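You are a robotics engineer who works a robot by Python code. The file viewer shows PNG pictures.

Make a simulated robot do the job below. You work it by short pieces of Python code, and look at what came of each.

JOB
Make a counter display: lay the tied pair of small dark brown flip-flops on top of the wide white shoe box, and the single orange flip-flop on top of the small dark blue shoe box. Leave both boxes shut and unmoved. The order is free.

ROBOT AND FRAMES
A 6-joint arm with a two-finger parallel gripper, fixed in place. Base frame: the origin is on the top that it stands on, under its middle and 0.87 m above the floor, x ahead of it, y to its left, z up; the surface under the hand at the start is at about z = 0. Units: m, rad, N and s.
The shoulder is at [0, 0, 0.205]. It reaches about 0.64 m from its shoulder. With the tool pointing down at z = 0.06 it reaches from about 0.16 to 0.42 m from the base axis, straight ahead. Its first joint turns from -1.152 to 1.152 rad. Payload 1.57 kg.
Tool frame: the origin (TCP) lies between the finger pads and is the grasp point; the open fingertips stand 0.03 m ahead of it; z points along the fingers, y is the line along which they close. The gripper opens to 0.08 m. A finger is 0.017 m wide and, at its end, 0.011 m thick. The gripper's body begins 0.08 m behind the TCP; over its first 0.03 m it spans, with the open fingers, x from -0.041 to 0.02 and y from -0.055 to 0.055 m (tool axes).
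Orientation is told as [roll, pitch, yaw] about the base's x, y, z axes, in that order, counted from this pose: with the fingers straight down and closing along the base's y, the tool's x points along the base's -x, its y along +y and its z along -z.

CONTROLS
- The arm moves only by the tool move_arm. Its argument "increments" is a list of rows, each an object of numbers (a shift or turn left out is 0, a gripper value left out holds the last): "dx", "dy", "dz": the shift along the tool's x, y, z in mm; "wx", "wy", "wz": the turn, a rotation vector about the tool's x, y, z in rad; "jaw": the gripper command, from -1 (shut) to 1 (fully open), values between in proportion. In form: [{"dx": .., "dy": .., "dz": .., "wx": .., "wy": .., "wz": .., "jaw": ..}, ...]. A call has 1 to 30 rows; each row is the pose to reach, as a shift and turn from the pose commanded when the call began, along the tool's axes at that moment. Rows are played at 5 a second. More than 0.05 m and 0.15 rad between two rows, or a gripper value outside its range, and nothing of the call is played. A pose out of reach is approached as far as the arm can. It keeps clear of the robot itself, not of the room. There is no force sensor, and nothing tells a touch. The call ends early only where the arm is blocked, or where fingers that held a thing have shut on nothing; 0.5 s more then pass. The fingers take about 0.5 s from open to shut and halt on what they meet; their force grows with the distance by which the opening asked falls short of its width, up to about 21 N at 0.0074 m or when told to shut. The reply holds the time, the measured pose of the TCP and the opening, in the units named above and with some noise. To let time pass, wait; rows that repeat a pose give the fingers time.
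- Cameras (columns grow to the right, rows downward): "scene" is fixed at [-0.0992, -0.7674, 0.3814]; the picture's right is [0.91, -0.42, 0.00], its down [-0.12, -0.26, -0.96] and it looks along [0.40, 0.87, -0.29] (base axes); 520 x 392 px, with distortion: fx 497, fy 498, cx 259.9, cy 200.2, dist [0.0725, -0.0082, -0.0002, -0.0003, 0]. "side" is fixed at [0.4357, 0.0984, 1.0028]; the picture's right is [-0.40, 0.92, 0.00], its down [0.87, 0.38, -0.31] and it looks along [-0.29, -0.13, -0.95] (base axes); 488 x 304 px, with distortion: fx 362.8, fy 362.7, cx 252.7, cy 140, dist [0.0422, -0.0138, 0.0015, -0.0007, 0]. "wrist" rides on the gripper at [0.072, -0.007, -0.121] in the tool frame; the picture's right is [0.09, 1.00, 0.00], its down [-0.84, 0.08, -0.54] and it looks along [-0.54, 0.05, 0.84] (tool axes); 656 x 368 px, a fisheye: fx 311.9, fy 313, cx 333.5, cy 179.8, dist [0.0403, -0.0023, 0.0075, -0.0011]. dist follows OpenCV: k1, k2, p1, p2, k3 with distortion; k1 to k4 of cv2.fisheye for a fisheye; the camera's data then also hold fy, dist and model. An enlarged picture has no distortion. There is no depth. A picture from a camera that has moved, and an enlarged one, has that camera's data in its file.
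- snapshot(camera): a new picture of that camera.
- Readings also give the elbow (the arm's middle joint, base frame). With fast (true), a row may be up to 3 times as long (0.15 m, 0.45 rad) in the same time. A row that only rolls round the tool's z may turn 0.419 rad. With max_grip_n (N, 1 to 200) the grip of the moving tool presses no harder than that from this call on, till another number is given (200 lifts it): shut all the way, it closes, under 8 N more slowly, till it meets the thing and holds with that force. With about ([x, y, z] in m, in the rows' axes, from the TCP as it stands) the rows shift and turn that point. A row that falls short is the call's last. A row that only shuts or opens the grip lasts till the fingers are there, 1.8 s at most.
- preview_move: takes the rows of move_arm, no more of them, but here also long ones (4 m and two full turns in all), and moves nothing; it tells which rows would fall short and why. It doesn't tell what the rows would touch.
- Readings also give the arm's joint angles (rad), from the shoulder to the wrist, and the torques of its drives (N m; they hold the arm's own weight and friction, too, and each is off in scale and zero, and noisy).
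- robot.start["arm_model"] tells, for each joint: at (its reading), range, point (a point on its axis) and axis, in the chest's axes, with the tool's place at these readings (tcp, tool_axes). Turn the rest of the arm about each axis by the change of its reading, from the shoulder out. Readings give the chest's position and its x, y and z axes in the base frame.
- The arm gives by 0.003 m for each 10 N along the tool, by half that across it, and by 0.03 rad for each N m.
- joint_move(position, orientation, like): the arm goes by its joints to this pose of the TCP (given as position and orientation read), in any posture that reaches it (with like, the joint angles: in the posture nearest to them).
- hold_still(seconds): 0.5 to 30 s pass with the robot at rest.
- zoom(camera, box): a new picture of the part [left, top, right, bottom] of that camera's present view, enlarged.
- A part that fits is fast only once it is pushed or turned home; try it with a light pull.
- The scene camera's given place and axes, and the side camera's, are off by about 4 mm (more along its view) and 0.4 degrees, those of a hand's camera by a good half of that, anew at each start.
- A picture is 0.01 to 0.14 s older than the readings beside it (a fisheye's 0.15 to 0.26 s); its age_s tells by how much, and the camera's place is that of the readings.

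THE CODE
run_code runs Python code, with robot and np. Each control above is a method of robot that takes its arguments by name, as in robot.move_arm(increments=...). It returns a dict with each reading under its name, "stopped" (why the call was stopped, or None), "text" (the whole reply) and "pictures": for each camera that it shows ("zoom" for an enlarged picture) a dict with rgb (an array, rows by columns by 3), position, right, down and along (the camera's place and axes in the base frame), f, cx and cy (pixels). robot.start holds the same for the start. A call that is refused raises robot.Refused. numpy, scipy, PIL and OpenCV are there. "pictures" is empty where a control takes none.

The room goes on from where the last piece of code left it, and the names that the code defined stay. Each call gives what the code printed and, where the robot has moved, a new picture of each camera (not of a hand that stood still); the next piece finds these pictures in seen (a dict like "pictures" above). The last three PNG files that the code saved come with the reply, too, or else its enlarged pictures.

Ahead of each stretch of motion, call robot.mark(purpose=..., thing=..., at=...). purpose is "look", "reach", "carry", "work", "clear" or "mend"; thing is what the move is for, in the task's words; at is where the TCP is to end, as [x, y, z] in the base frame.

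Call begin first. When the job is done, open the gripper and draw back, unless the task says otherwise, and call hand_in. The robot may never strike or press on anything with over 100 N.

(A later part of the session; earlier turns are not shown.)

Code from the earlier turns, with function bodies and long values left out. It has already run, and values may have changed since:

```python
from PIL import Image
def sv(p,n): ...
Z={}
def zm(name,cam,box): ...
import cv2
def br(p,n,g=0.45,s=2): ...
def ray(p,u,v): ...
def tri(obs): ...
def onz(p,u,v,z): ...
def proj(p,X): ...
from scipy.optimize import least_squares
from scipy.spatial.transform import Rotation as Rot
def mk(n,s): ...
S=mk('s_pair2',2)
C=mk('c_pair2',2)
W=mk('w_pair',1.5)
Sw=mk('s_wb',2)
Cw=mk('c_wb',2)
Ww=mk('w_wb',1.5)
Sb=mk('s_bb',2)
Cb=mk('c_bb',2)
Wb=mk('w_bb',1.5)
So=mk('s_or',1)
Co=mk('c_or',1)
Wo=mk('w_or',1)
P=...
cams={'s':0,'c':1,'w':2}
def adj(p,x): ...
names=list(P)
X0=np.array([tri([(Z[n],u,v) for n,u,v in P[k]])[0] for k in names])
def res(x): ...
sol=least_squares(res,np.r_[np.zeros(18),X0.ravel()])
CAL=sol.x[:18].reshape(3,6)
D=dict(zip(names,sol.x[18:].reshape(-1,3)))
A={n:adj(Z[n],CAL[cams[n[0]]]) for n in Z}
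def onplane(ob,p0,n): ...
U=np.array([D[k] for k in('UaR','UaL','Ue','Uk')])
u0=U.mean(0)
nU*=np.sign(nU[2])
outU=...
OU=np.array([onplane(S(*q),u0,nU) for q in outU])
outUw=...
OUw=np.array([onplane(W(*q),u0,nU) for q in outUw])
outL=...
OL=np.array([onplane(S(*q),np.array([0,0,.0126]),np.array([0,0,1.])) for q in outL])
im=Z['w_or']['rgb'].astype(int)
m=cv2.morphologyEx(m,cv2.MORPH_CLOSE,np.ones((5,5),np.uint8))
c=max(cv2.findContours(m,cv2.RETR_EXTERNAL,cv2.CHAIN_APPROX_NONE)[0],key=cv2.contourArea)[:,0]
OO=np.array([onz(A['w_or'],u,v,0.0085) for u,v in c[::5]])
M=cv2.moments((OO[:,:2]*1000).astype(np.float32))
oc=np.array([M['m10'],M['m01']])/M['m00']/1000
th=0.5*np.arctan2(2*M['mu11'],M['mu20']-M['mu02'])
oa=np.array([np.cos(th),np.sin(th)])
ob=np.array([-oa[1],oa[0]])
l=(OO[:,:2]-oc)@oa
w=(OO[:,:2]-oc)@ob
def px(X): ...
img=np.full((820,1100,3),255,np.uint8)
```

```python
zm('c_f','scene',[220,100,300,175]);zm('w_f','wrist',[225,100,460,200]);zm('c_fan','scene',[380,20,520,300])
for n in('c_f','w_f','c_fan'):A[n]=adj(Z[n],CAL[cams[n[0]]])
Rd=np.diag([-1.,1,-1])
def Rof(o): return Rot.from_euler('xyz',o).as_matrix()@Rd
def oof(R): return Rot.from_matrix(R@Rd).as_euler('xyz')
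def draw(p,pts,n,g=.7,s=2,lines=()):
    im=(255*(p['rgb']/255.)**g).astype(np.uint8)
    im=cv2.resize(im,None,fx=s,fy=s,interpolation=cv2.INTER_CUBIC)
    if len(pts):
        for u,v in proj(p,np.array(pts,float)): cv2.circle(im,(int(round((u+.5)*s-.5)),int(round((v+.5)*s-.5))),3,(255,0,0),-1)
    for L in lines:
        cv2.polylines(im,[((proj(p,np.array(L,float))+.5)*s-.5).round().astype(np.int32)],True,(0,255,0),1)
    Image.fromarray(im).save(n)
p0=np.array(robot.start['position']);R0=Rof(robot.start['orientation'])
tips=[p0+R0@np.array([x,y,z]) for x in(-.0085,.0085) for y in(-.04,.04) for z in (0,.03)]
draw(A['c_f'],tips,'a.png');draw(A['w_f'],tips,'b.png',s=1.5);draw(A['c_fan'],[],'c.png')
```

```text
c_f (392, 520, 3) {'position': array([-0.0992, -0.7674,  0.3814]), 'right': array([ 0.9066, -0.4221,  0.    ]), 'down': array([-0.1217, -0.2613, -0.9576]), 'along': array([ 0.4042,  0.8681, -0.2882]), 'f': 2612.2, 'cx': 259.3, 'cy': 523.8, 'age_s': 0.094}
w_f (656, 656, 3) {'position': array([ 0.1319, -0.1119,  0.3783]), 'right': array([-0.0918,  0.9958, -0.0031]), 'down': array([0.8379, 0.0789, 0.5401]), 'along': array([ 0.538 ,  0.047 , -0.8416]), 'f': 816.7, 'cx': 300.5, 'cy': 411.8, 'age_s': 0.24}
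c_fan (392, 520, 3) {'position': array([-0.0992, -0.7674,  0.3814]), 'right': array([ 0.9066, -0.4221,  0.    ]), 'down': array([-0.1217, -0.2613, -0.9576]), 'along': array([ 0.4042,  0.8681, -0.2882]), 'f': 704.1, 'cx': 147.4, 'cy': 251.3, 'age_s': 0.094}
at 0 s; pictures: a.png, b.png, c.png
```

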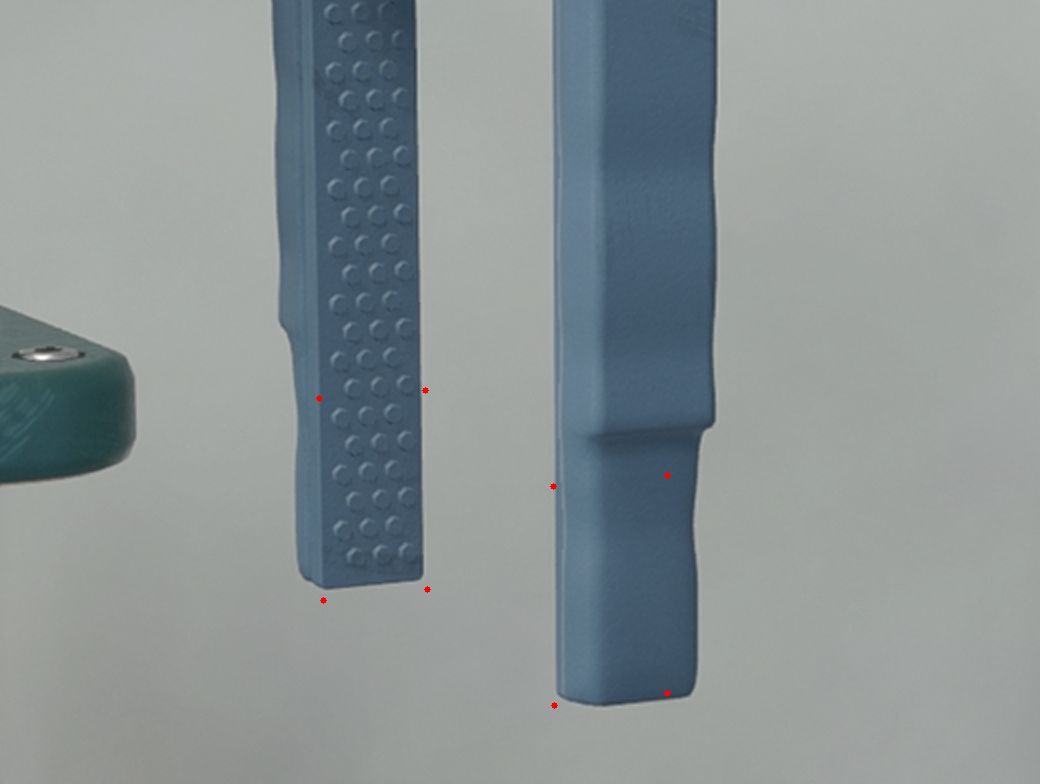

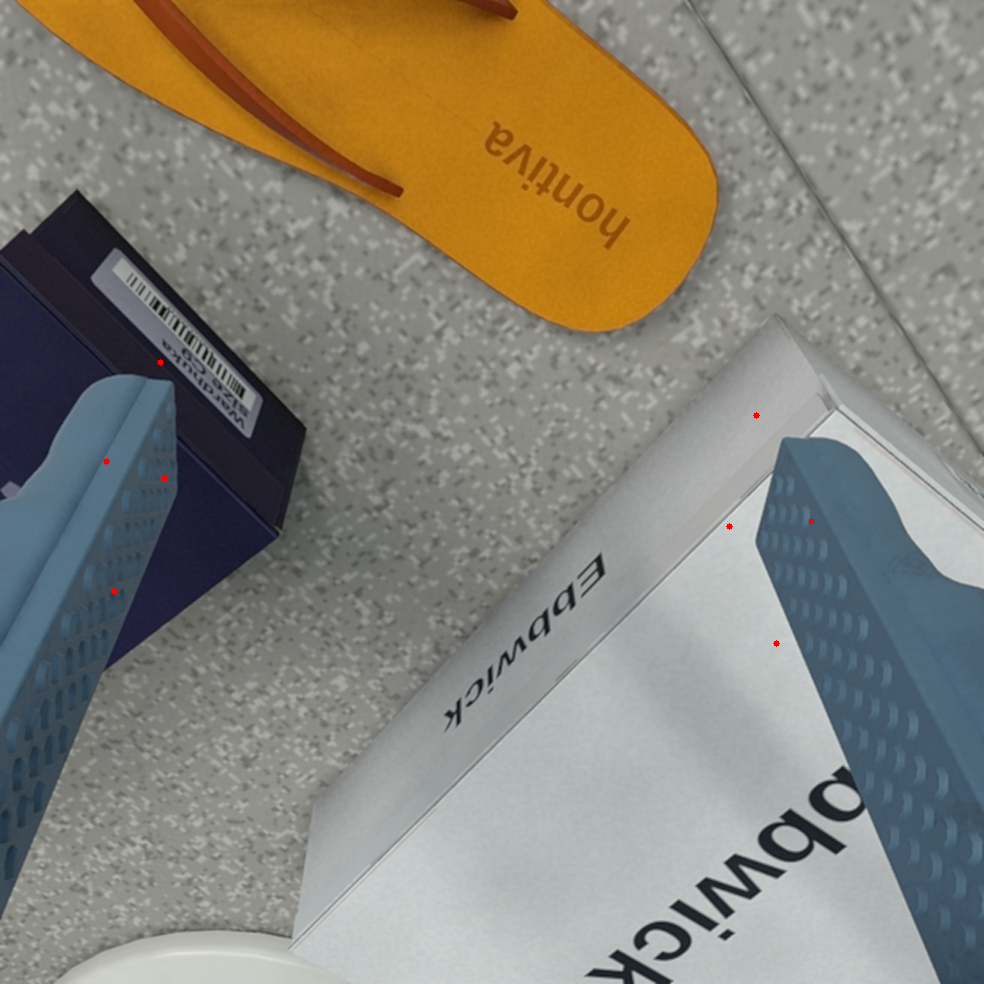

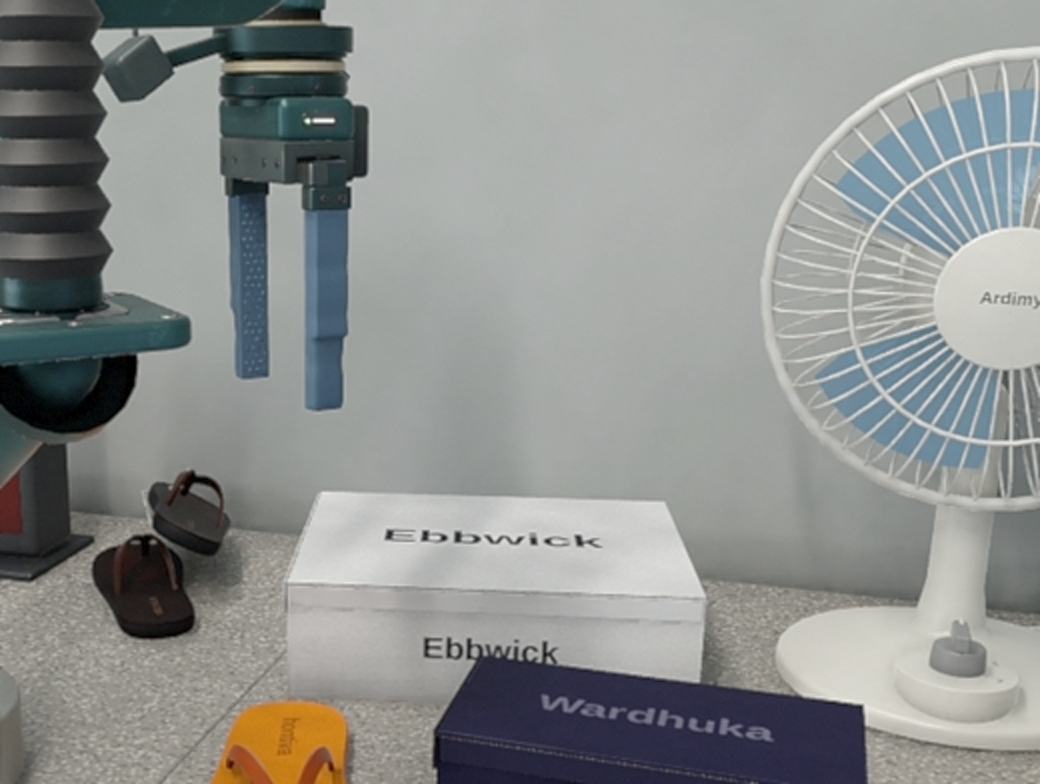

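```python
Wf=mk('w_f',1.5);Cf=mk('c_f',2)
FT=[((1,-1),Wf(172,381)),((-1,-1),Wf(177,487)),((1,1),Wf(781,438)),((-1,1),Wf(756,541)),((1,1),Cf(324,588)),((-1,1),Cf(423,578)),((1,-1),Cf(557,695))]
def res2(x):
    r=list(res(x[:-6]));hw,hy,tz=x[-6:-3];dp=x[-3:]
    for (sx,sy),(n,u,v) in FT:
        o,d=ray(adj(Z[n],x[6*cams[n[0]]:][:6]),u,v);e=p0+dp+R0@np.array([sx*hw,sy*hy,tz])-o;r+=list((e-d*(e@d))/0.0004)
    r+=[(hw-.008)/.0005,(hy-.04)/.0004,(tz-.03)/.0005]+list(dp/.0005)
    return np.array(r)
sol=least_squares(res2,np.r_[sol.x[:18+3*len(names)],.008,.04,.03,0,0,0])
print(sol.cost,sol.x[:18].reshape(3,6).round(4),sol.x[-6:].round(4))
CAL=sol.x[:18].reshape(3,6)
D=dict(zip(names,sol.x[18:-6].reshape(-1,3)));D['w4']=D['w2']+D['w3']-D['w1']
for k in D: print(k,D[k].round(4))
A={n:adj(Z[n],CAL[cams[n[0]]]) for n in Z}
OO=np.array([onz(A['w_or'],u,v,0.0085) for u,v in c[::3]])
def prof(OO):
    M=cv2.moments((OO[:,:2]*1000).astype(np.float32));oc=np.array([M['m10'],M['m01']])/M['m00']/1000
    th=0.5*np.arctan2(2*M['mu11'],M['mu20']-M['mu02']);print('orange',oc,np.degrees(th));return oc,th
oc,th=prof(OO);oa=np.array([np.cos(th),np.sin(th)]);ob=np.array([-oa[1],oa[0]])
l=(OO[:,:2]-oc)@oa;w=(OO[:,:2]-oc)@ob
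for s in np.arange(.02,.08,.01):
    k=abs(l-s)<.003
    print(round(s,3),w[k].min().round(4),w[k].max().round(4),(w[k].max()-w[k].min()).round(4))
WC=np.r_[R0.T@CAL[2,:3],R0.T@CAL[2,3:]]
def cal(p,cam,R=None):
    if cam=='wrist': return adj(p,np.r_[R@WC[:3],R@WC[3:]])
    return adj(p,CAL[0 if cam=='side' else 1])
cmd=[np.array([0.2038,-0.1051,0.2562]),Rof([0,0,0])]
def rows(poses,jaws=None):
    out=[]
    for i,(p,R) in enumerate(poses):
        d=cmd[1].T@(np.array(p)-cmd[0])*1000;w=Rot.from_matrix(cmd[1].T@R).as_rotvec()
        r=dict(zip(('dx','dy','dz','wx','wy','wz'),[float(t) for t in np.r_[d,w]]))
        if jaws is not None:r['jaw']=float(jaws[i])
        out.append(r)
    return out
g_or=np.r_[oc+0.042*oa+0.0005*ob,0.0315];yaw_or=th-np.pi
bc=(D['b1']+D['b2']+D['b3']+D['b4'])/4;bd=D['b3']-D['b1']+D['b4']-D['b2'];byaw=np.arctan2(bd[1],bd[0]);bd=np.array([np.cos(byaw),np.sin(byaw),0])
pl_or=bc-0.040*bd+[0,0,.0315]
print(g_or,yaw_or,pl_or,byaw)
print(robot.preview_move(increments=rows([(g_or+[0,0,.05],Rof([0,0,yaw_or])),(g_or,Rof([0,0,yaw_or])),(g_or+[0,0,.12],Rof([0,0,yaw_or])),(pl_or+[0,0,.04],Rof([0,0,byaw])),(pl_or,Rof([0,0,byaw])),(pl_or+[0,0,.07],Rof([0,0,byaw]))]))['text'])
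```

```text
32.92528732478813 [[-0.0016  0.001  -0.0067 -0.0017 -0.0008 -0.0035]
 [-0.0012 -0.0019  0.0023  0.0036  0.0049 -0.0014]
 [-0.0005 -0.003   0.0004  0.0001 -0.0027  0.0031]] [0.008  0.0406 0.0298 0.0001 0.0003 0.0002]
bead [0.2964 0.2945 0.0746]
UaR [0.2592 0.2428 0.0619]
UaL [0.2936 0.2261 0.0436]
Ue [0.2583 0.1913 0.0578]
Uk [0.2707 0.2235 0.0544]
LaR [0.2008 0.1964 0.0121]
LaL [0.2427 0.1868 0.0126]
Le [0.2148 0.1452 0.0118]
Lk [0.221  0.1783 0.0119]
tie [0.2729 0.347  0.0454]
w1 [ 0.2504 -0.0027  0.0783]
w2 [0.361  0.1728 0.0784]
w3 [ 0.4694 -0.1411  0.0782]
w1b [ 0.2514 -0.0012 -0.0005]
wi [0.4463 0.0107 0.079 ]
b1 [ 0.2323 -0.22    0.0742]
b2 [ 0.3044 -0.149   0.0743]
b3 [ 0.3729 -0.3613  0.0741]
b4 [ 0.4452 -0.2896  0.0741]
b1b [ 2.334e-01 -2.194e-01 -1.000e-04]
b2b [ 0.3046 -0.1484  0.    ]
oa1 [ 0.1719 -0.095   0.0096]
oa2 [ 0.2219 -0.1228  0.0093]
opost [ 0.1595 -0.2025  0.0316]
w4 [0.58   0.0343 0.0784]
orange [ 0.18131394 -0.1411588 ] 62.26630585150771
0.02 -0.0365 0.0394 0.0759
0.03 -0.0355 0.038 0.0736
0.04 -0.0353 0.0371 0.0724
0.05 -0.0357 0.0366 0.0723
0.06 -0.0362 0.0359 0.0721
0.07 -0.0366 0.0354 0.0721
[ 0.20041661 -0.10375108  0.0315    ] -2.0548406034271722 [ 0.31040751 -0.22664324  0.10566837] -0.7863458631404271
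would fall short: row 6 (row 6: the arm is stretched; short by 0.005 m and 0.0 rad; no clear posture reaches the last pose from here; it does with the tool turned by [0.0, -0.262, 0.0] rad about the base axes)
at 0 s; pictures: scene, wrist, side
```

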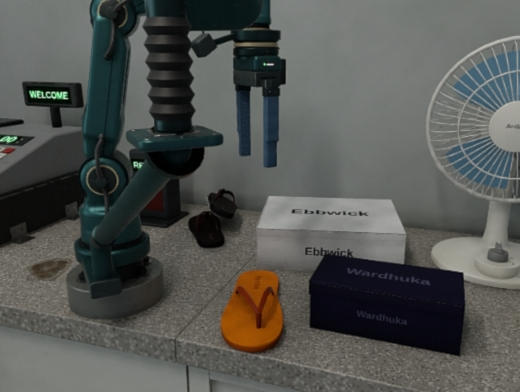

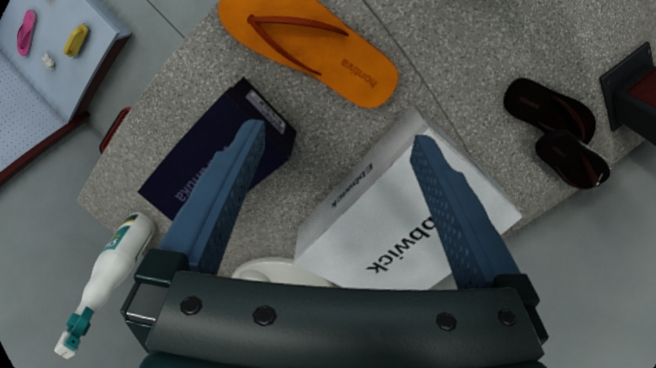

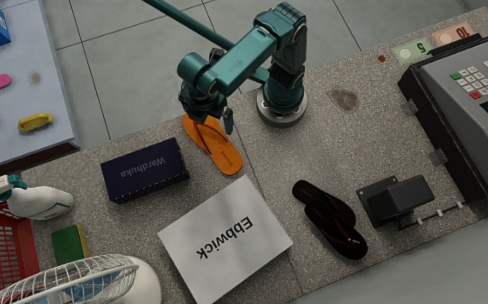

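```python
def ease(t,a=0.25):
    t=np.clip(t,0,1);v=1/(1-a)
    return np.where(t<a,v*t*t/(2*a),np.where(t>1-a,1-v*(1-t)**2/(2*a),v*(t-a/2)))
def check(poses):
    prev=cmd;mx=[0,0]
    for p,R in poses:
        mx=[max(mx[0],np.linalg.norm(p-prev[0])),max(mx[1],Rot.from_matrix(prev[1].T@R).magnitude())];prev=(p,R)
    return np.round(mx,4)
last=None
def go(poses,jaws=None,**kw):
    global cmd,last
    print('steps',check(poses))
    r=robot.move_arm(increments=rows(poses,jaws),**kw)
    cmd=[np.array(poses[-1][0]),poses[-1][1]];last=r
    print(r['text']);print('cmd',cmd[0].round(4),oof(cmd[1]).round(3),'stopped',r['stopped'])
    return r
def zc(name,cam,box):
    p=robot.zoom(camera=cam,box=box)['pictures']['zoom'];Z[name]=p
    A[name]=cal(p,cam,Rof(last['orientation']));return A[name]
pre=g_or+[0,0,.035]
N=19
poses=[(cmd[0]+(pre-cmd[0])*ease(i/N,.15),Rof([0,0,yaw_or*float(ease(i/(N-2),.17))])) for i in range(1,N+1)]
robot.mark(purpose='reach',thing='the single orange flip-flop',at=[float(t) for t in g_or])
go(poses,[1]*N)
zc('w_o2','wrist',[220,40,460,260]);zc('c_o2','scene',[205,240,310,360])
foot=lambda g,R,z:[[np.r_[(g+R@np.array([x,y,0]))[:2],z] for x,y in((-.0085,s*.04),(.0085,s*.04),(.0085,s*.051),(-.0085,s*.051))] for s in(-1,1)]
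draw(A['w_o2'],OO[::6],'a.png',s=1.5,lines=foot(g_or,cmd[1],.008));draw(A['c_o2'],OO[::6],'b.png',lines=foot(g_or,cmd[1],.008))
```

```text
steps [0.0117 0.1456]
time: 4.2
position: [0.1994, -0.1023, 0.0679]
orientation: [-0.004, -0.006, -2.051]
width: 0.0798
joint angles: [0.288, 0.267, 0.0, 2.197, -0.009, 0.681, 1.77]
joint torques: [-0.44, -3.5, -0.06, -2.17, -0.28, -0.05, 0.04]
elbow: [0.0797, -0.0232, 0.4192]
joints allow a turn about the tool's z of: [1.222, -4.712]
chest position: [-0.0007, 0.0, 0.2046]
chest axes: [[1.0, 0.0, 0.0], [0.0, 1.0, 0.0], [0.0, 0.0, 1.0]]
cmd [ 0.2004 -0.1038  0.0665] [ 0.     0.    -2.055] stopped None
at 4 s; pictures: scene, wrist, side, a.png, b.png
```

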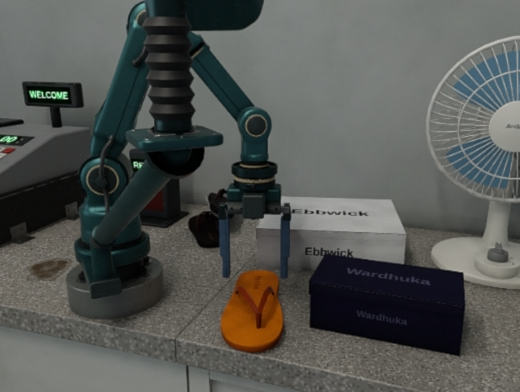

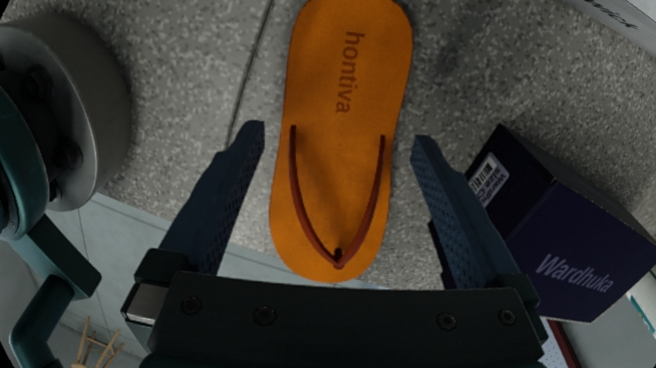

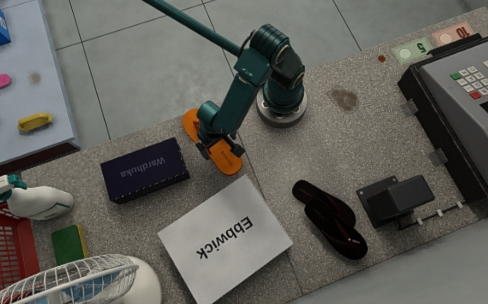

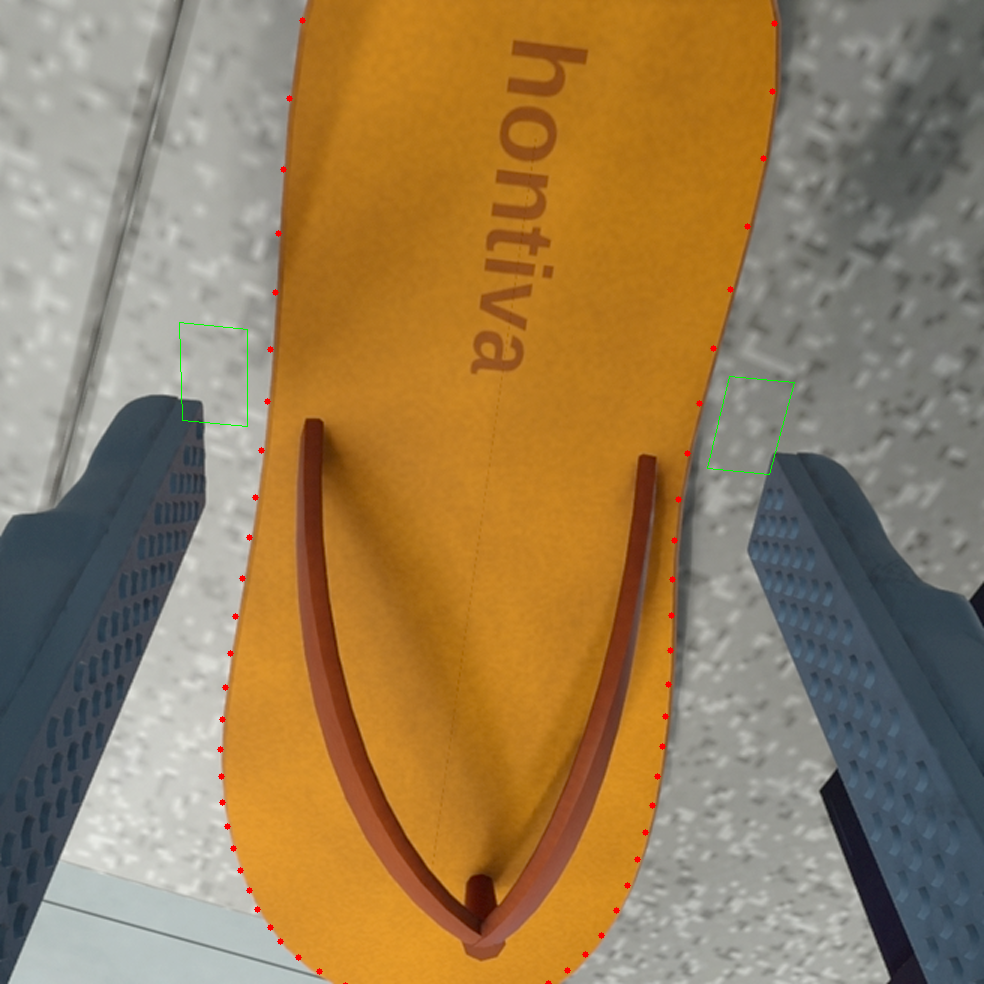

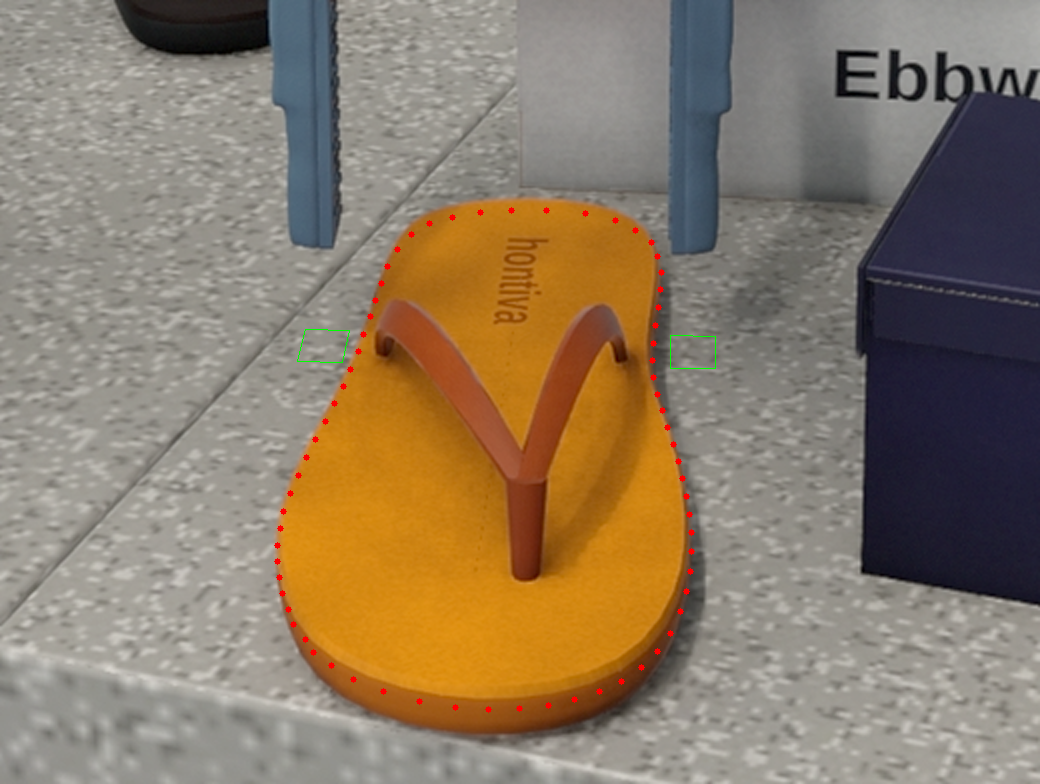

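```python
def meas(n=6):
    rs=[robot.snapshot(camera='side') for _ in range(n)]
    if 'position' not in rs[0]: print(rs[0].keys());return np.array(last['position']),np.array(last['orientation'])
    return np.mean([r['position'] for r in rs],0),np.mean([r['orientation'] for r in rs],0)
mp,mo=meas();print(mp,mo,mp-cmd[0])
off=mp-cmd[0]
tgt=g_or-off*[.85,.85,.6]
s=cmd[0].copy()
go([(s+(tgt-s)*f,cmd[1]) for f in(.25,.6,.87,1)])
zc('w_o3','wrist',[220,40,460,260]);zc('c_o3','scene',[205,240,310,360])
draw(A['w_o3'],OO[::6],'a.png',s=1.5);draw(A['c_o3'],OO[::6],'b.png',lines=foot(g_or,cmd[1],0))
```

```text
dict_keys(['stopped', 'text', 'taken', 'pictures'])
[ 0.1994 -0.1023  0.0679] [-0.004 -0.006 -2.051] [-0.00101661  0.00145108  0.0014    ]
steps [0.0126 0.    ]
time: 5.4
position: [0.2005, -0.1065, 0.0324]
orientation: [-0.004, -0.006, -2.049]
width: 0.0798
joint angles: [0.302, 0.403, 0.0, 2.244, -0.012, 0.499, 1.758]
joint torques: [0.4, -3.97, -0.07, -1.47, -0.19, -0.04, -0.04]
elbow: [0.1041, -0.0338, 0.4016]
joints allow a turn about the tool's z of: [1.222, -4.712]
chest position: [-0.0007, 0.0, 0.2046]
chest axes: [[1.0, 0.0, 0.0], [0.0, 1.0, 0.0], [0.0, 0.0, 1.0]]
cmd [ 0.2013 -0.105   0.0307] [ 0.     0.    -2.055] stopped None
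at 5 s; pictures: scene, wrist, side, a.png, b.png
```

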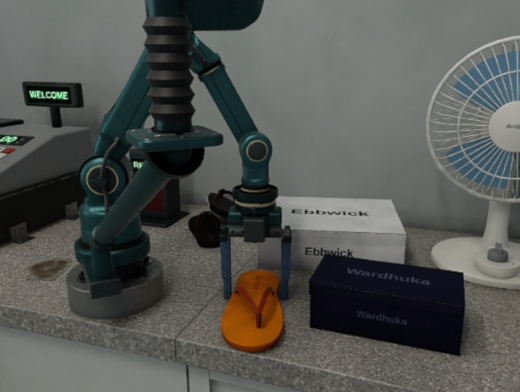

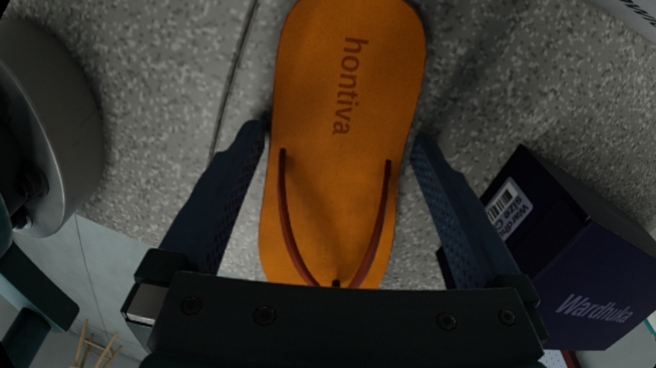

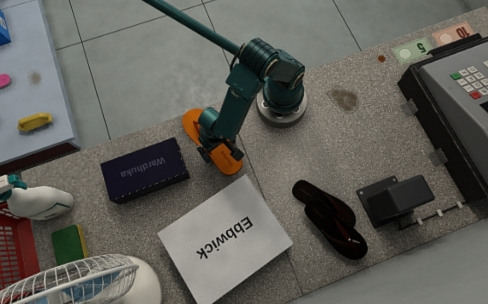

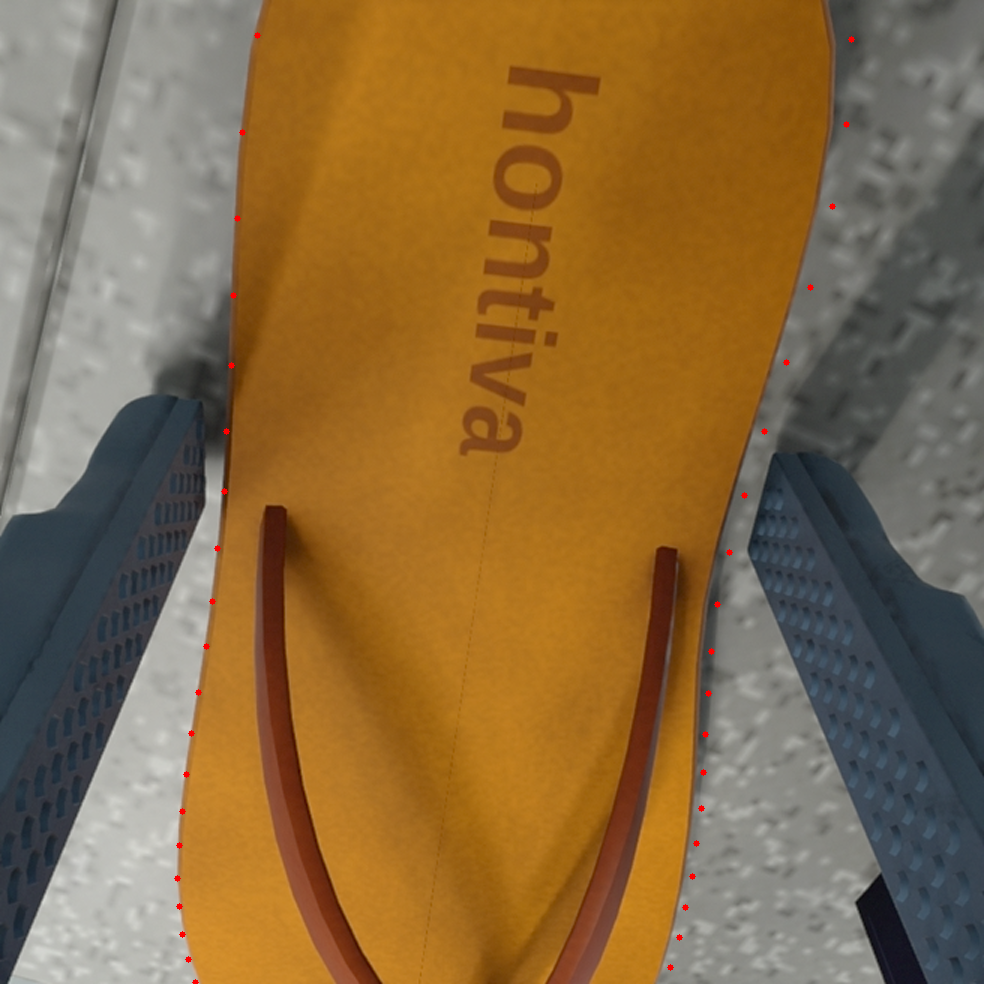

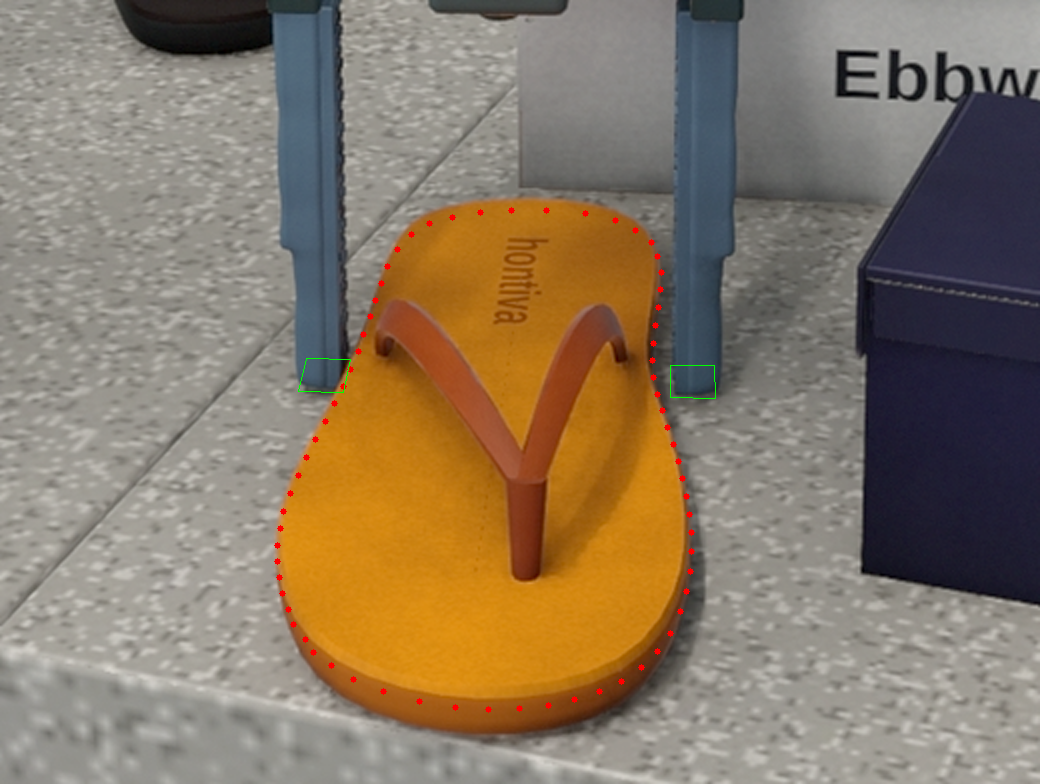

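```python
r=go([(cmd[0],cmd[1])],[-1])
grasp_meas=np.array(r['position'])
if 0.064<r['width']<0.076:
    robot.mark(purpose='carry',thing='the single orange flip-flop',at=[float(t) for t in pl_or])
    s=cmd[0].copy();N=6
    go([(s+np.array([0,0,.095])*float(ease(i/N,.3)),cmd[1]) for i in range(1,N+1)])
zc('w_o4','wrist',[220,40,460,260]);zc('c_o4','scene',[190,170,350,330])
draw(A['w_o4'],[],'a.png',s=1.5);draw(A['c_o4'],OO[::6]+np.array(last['position'])-grasp_meas,'b.png')
```

```text
steps [0 0]
time: 6.5
position: [0.2006, -0.1065, 0.0313]
orientation: [-0.002, -0.006, -2.057]
width: 0.0715
joint angles: [0.302, 0.405, 0.0, 2.243, -0.012, 0.496, 1.765]
joint torques: [0.07, -3.64, -0.14, -1.9, -0.12, -0.04, -0.09]
elbow: [0.1041, -0.0338, 0.4016]
joints allow a turn about the tool's z of: [1.222, -4.712]
chest position: [-0.0007, 0.0, 0.2046]
chest axes: [[1.0, 0.0, 0.0], [0.0, 1.0, 0.0], [0.0, 0.0, 1.0]]
cmd [ 0.2013 -0.105   0.0307] [ 0.     0.    -2.055] stopped None
steps [0.0226 0.    ]
time: 8.2
position: [0.2015, -0.1055, 0.1254]
orientation: [-0.004, -0.006, -2.055]
width: 0.0715
joint angles: [0.295, 0.117, 0.0, 2.042, -0.005, 0.984, 1.765]
joint torques: [-0.43, -3.24, -0.1, -3.06, -0.39, 0.1, 0.04]
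elbow: [0.0456, -0.0131, 0.4279]
joints allow a turn about the tool's z of: [1.222, -4.712]
chest position: [-0.0007, 0.0, 0.2046]
chest axes: [[1.0, 0.0, 0.0], [0.0, 1.0, 0.0], [0.0, 0.0, 1.0]]
cmd [ 0.2013 -0.105   0.1257] [ 0.     0.    -2.055] stopped None
at 8 s; pictures: scene, wrist, side, a.png, b.png
```

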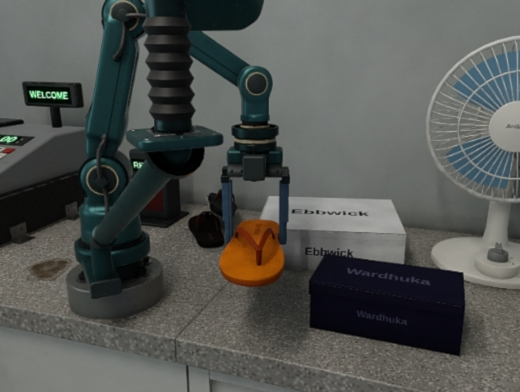

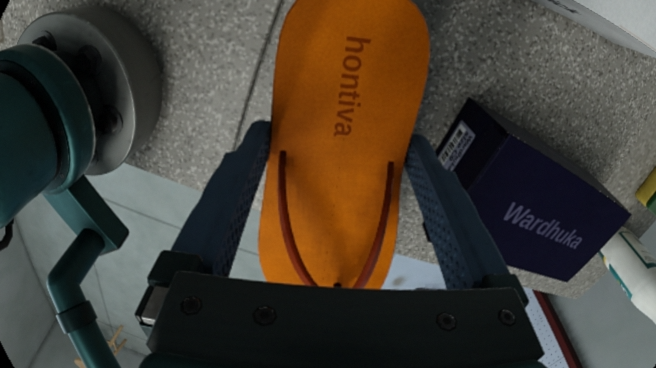

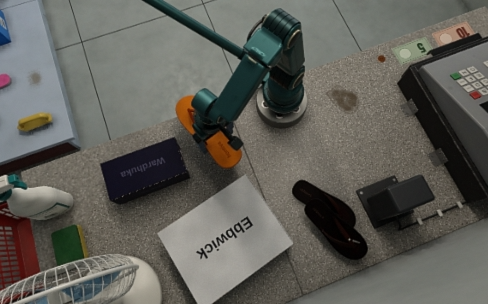

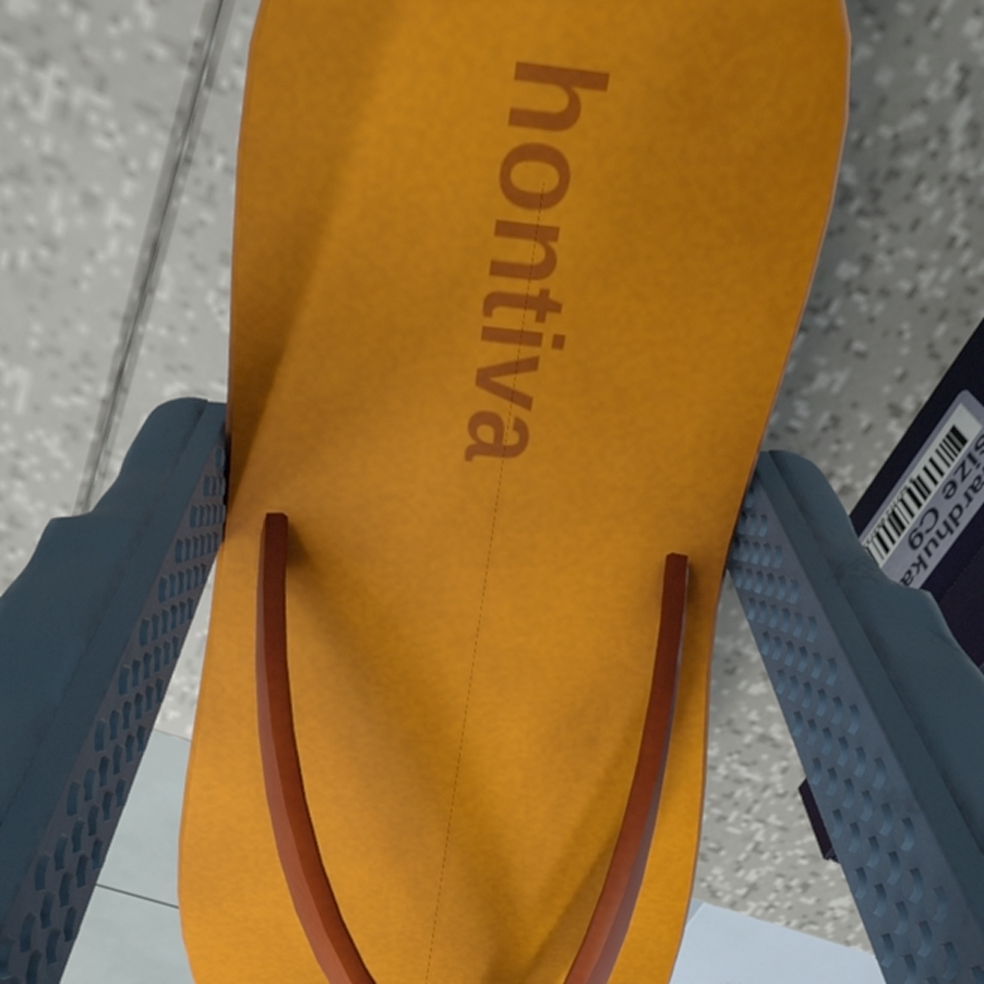

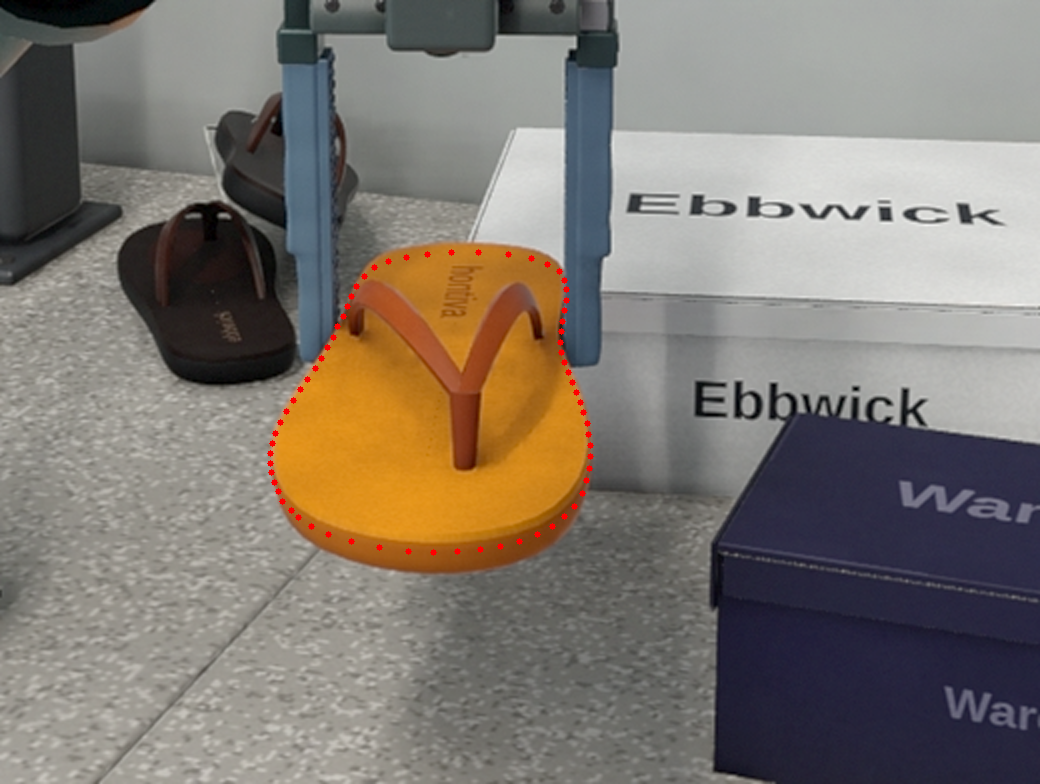

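```python
s=cmd[0].copy();y0=oof(cmd[1])[2]
lg=(grasp_meas[:2]-oc)@oa;print(lg)
e=bc-(lg-0.002)*bd;e[2]=bc[2]+0.0308
N=16;poses=[]
for i in range(1,N+1):
    f=float(ease(i/12,.25))
    p=s+(e-s)*f
    p[2]=np.interp(i,[0,2,4,7,10,12,13,14,15,16],[s[2],.131,.134,.134,.128,.119,.114,.1095,e[2]+.0015,e[2]])
    poses.append((p,Rof([0,0,y0+(byaw-y0)*f])))
go(poses)
zc('c_o5','scene',[285,225,490,365]);zc('s_o5','side',[85,120,210,215])
box=[[D[k] for k in('b1','b2','b4','b3')]]
draw(A['c_o5'],[],'a.png',lines=box);draw(A['s_o5'],[],'b.png',lines=box)
```

```text
0.03965221795478534
steps [0.0185 0.1409]
time: 11.6
position: [0.3121, -0.2281, 0.1061]
orientation: [-0.003, -0.005, -0.787]
width: 0.0715
joint angles: [0.525, 0.874, 0.0, 0.878, -0.003, 1.386, 0.264]
joint torques: [-0.07, -7.43, -0.09, -2.76, -0.42, -0.06, 0.02]
elbow: [0.1606, -0.0931, 0.3375]
joints allow a turn about the tool's z of: [2.618, -3.142]
chest position: [-0.0007, 0.0, 0.2046]
chest axes: [[1.0, 0.0, 0.0], [0.0, 1.0, 0.0], [0.0, 0.0, 1.0]]
cmd [ 0.3121 -0.2283  0.105 ] [ 0.     0.    -0.786] stopped None
at 12 s; pictures: scene, wrist, side, a.png, b.png
```

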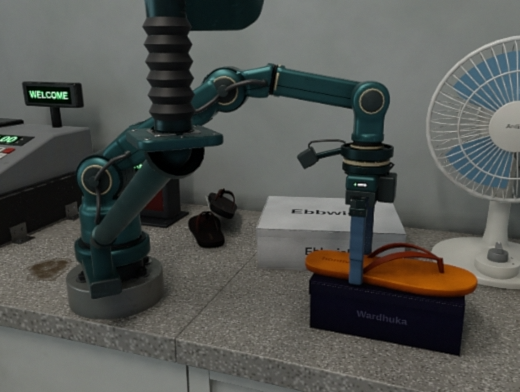

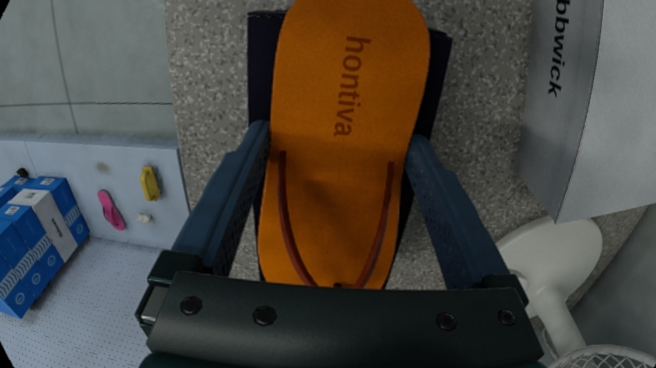

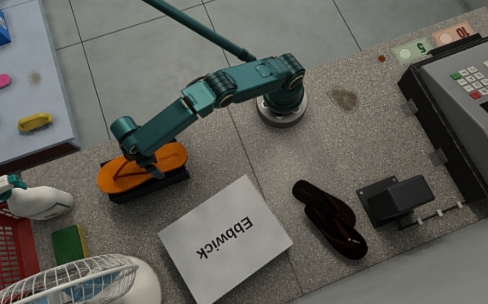

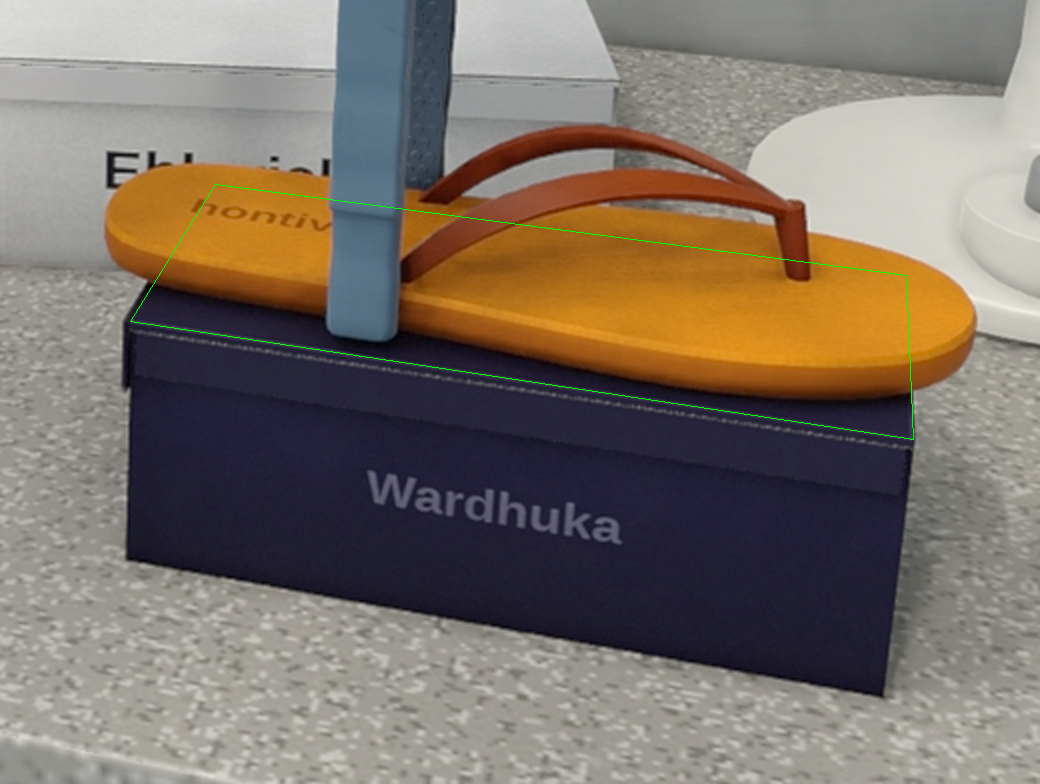

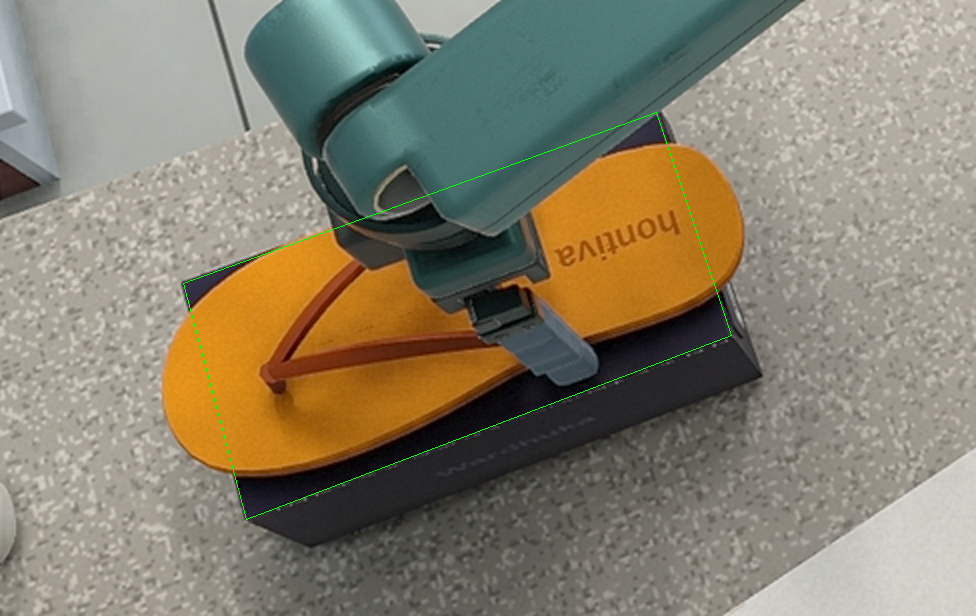

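```python
am=robot.start['arm_model'];chest=np.array([0,0,.2046])
def fk(q,allp=False):
    T=np.eye(4);pts=[]
    for i in range(7):
        ax=np.array(am['axis'][i]);pt=np.array(am['point'][i]);pts.append(T[:3,:3]@pt+T[:3,3]+chest)
        if not ax.any():continue
        R=Rot.from_rotvec(ax/np.linalg.norm(ax)*(q[i]-am['at'][i])).as_matrix()
        M=np.eye(4);M[:3,:3]=R;M[:3,3]=pt-R@pt;T=T@M
    p=T[:3,:3]@np.array(am['tcp'])+T[:3,3]+chest;R=T[:3,:3]@np.array(am['tool_axes']).T
    return (p,R,pts) if allp else (p,R)
idx=[0,1,3,4,5,6];lo=np.array(am['range'])[idx,0];hi=np.array(am['range'])[idx,1]
def ik(p,R,q0):
    def f(x):
        q=np.zeros(7);q[idx]=x;a,b=fk(q);return np.r_[a-p,.2*Rot.from_matrix(b@R.T).as_rotvec()]
    s=least_squares(f,np.clip(np.array(q0)[idx],lo+1e-3,hi-1e-3),bounds=(lo,hi));q=np.zeros(7);q[idx]=s.x
    return q,np.linalg.norm(s.fun)
print(fk(last['joint angles'])[0],last['position'])
U=np.array([D[k] for k in('UaR','UaL','Ue','Uk')]);u0=U.mean(0);nU=np.linalg.svd(U-u0)[2][2];nU*=np.sign(nU[2])
OU=np.array([onplane(S(*q),u0,nU) for q in outU]);OUw=np.array([onplane(W(*q),u0,nU) for q in outUw])
zL=np.array([0,0,.012]);ez=np.array([0,0,1.])
OL=np.array([onplane(S(*q),zL,ez) for q in outL]+[onplane(C(*q),zL,ez) for q in[(575,388),(603,425),(608,470),(607,520),(625,565)]])
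print(OL.round(3))
aU=D['Uk']-D['Ue'];aU-=nU*(aU@nU);aU/=np.linalg.norm(aU);bU=np.cross(nU,aU)
mU=(D['UaR']+D['UaL'])/2
print(nU,aU,bU,mU)
for O in(OU,OUw):print(np.c_[(O-mU)@aU,(O-mU)@bU].round(4).tolist())
def cen(O):
    M=cv2.moments((O[:,:2]*1000).astype(np.float32));return np.array([M['m10'],M['m01']])/M['m00']/1000
OUb=OU-nU*.012
com=(cen(OU-nU*.004)+cen(OL))/2;print('com',com,cen(OU),cen(OL))
wc=(D['w2']+D['w3'])/2;wa=D['w3']-D['w1'];WL=np.linalg.norm(wa);wa/=WL;wb=D['w2']-D['w1'];WW=np.linalg.norm(wb);wb/=WW
print(wc,WL,WW,np.degrees(np.arctan2(wa[1],wa[0])))
ALL=np.r_[OU,OUb,OL]
for psi in range(-120,-30,10):
    Q=ALL@Rot.from_euler('z',psi,degrees=True).as_matrix().T
    print(psi,((WL-np.ptp(Q@wa))/2).round(4),((WW-np.ptp(Q@wb))/2).round(4))
def graspR(pitch):
    z=-nU*np.cos(pitch)+aU*np.sin(pitch);y=bU;return np.c_[np.cross(y,z),y,z]
def boxdist(X):
    d=np.stack([abs((X-wc)@wa)-WL/2,abs((X-wc)@wb)-WW/2,X[:,2]-wc[2]],1);return np.linalg.norm(np.maximum(d,0),axis=1)
def cub(x,y,z,n=7): return np.array(np.meshgrid(np.linspace(*x,n),np.linspace(*y,n),np.linspace(*z,2*n))).reshape(3,-1).T
HAND=np.r_[cub((-.0085,.0085),(.04,.057),(-.08,.03)),cub((-.0085,.0085),(-.057,-.04),(-.08,.03)),cub((-.041,.02),(-.057,.057),(-.13,-.075)),cub((.05,.095),(-.03,.02),(-.14,-.10))]
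for pd in(5,10,15,20):
    R=graspR(np.radians(pd));g=mU-nU*.006-R[:,2]*.017
    q,e=ik(g,R,[-.6,.9,0,.9,0,1.3,-.6]);q2,e2=ik(g-R[:,2]*.05,R,q);q3,e3=ik(g+[0,0,.1],R,q)
    print(pd,g.round(4),q.round(2),round(e,4),q2.round(2),round(e2,4),q3.round(2),round(e3,4),boxdist(HAND@R.T+g).min().round(4))
zc('s_p3','side',[285,175,375,265]);zc('c_p3','scene',[180,183,245,252])
draw(A['s_p3'],[],'a.png',g=.45,lines=[OU,OL]);draw(A['c_p3'],[],'b.png',g=.45,lines=[OU,OUb,OL])
```

```text
[ 0.31172507 -0.22802856  0.10658891] [0.3121, -0.2281, 0.1061]
[[0.247 0.171 0.012]
 [0.242 0.148 0.012]
 [0.235 0.131 0.012]
 [0.223 0.124 0.012]
 [0.205 0.125 0.012]
 [0.19  0.137 0.012]
 [0.188 0.153 0.012]
 [0.195 0.194 0.012]
 [0.199 0.229 0.012]
 [0.202 0.267 0.012]
 [0.212 0.291 0.012]
 [0.231 0.307 0.012]
 [0.25  0.31  0.012]
 [0.275 0.274 0.012]
 [0.272 0.25  0.012]
 [0.263 0.224 0.012]
 [0.253 0.197 0.012]
 [0.247 0.172 0.012]]
[ 0.43723246 -0.07837645  0.89592684] [ 0.35961284  0.92832553 -0.09428844] [-0.82432177  0.36341277  0.43407924] [0.27639238 0.23444784 0.05273063]
[[-0.0623, 0.0218], [-0.0689, 0.0073], [-0.0682, -0.0068], [-0.0609, -0.0184], [-0.046, -0.0248], [-0.0215, -0.0263], [0.0041, -0.0292], [0.0361, -0.0362], [0.0639, -0.0391], [0.0887, -0.0338], [0.1096, -0.0197], [0.1186, -0.0038], [0.1197, 0.0126], [0.1117, 0.0258], [0.0953, 0.0352], [0.0719, 0.0394], [0.0497, 0.0372], [0.0213, 0.031], [-0.0025, 0.03], [-0.024, 0.0317], [-0.0473, 0.0299]]
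[[-0.0593, 0.0242], [-0.0716, 0.0082], [-0.0687, -0.0087], [-0.0564, -0.0208], [-0.0282, -0.0262], [0.0119, -0.0285], [0.0641, -0.0325], [0.1021, -0.0218], [0.1134, 0.0059], [0.1093, 0.0225], [0.0911, 0.0343], [0.0625, 0.0397], [0.026, 0.0377], [-0.0025, 0.0318], [-0.0381, 0.0301]]
com [0.25648776 0.24056129] [0.28601873 0.26210832] [0.22870572 0.21870075]
[0.41518694 0.01581923 0.07833669] 0.2591214308543524 0.2074197606388826 -32.29490632533503
-120 0.0143 0.0327
-110 0.0085 0.0416
-100 0.0056 0.046
-90 0.006 0.0461
-80 0.0088 0.0415
-70 0.0143 0.0327
-60 0.0221 0.02
-50 0.0328 0.007
-40 0.046 -0.0035
5 [0.2806 0.2322 0.0627] [-0.59  1.24  0.    0.38  0.37  1.78 -0.54] 0.0 [-0.54  1.24  0.    0.15  0.39  1.96 -0.5 ] 0.0138 [-0.58  1.05  0.    0.26  0.41  2.01 -0.42] 0.016 0.0283
10 [0.28   0.2309 0.0626] [-0.56  1.07  0.    0.74  0.41  1.54 -0.64] 0.0 [-0.51  1.24  0.    0.14  0.43  1.95 -0.51] 0.0006 [-0.56  1.07  0.    0.21  0.46  2.01 -0.42] 0.0045 0.0257
15 [0.2794 0.2295 0.0625] [-0.53  0.97  0.    0.95  0.46  1.38 -0.72] 0.0 [-0.47  0.97  0.    0.72  0.45  1.62 -0.66] 0.0 [-0.53  0.9   0.    0.57  0.47  1.79 -0.52] 0.0 0.0244
20 [0.2787 0.2283 0.0622] [-0.5   0.9   0.    1.11  0.53  1.26 -0.8 ] 0.0 [-0.43  0.85  0.    0.97  0.5   1.45 -0.76] 0.0 [-0.5   0.77  0.    0.83  0.5   1.61 -0.6 ] 0.0 0.0233
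at 12 s; pictures: a.png, b.png
```

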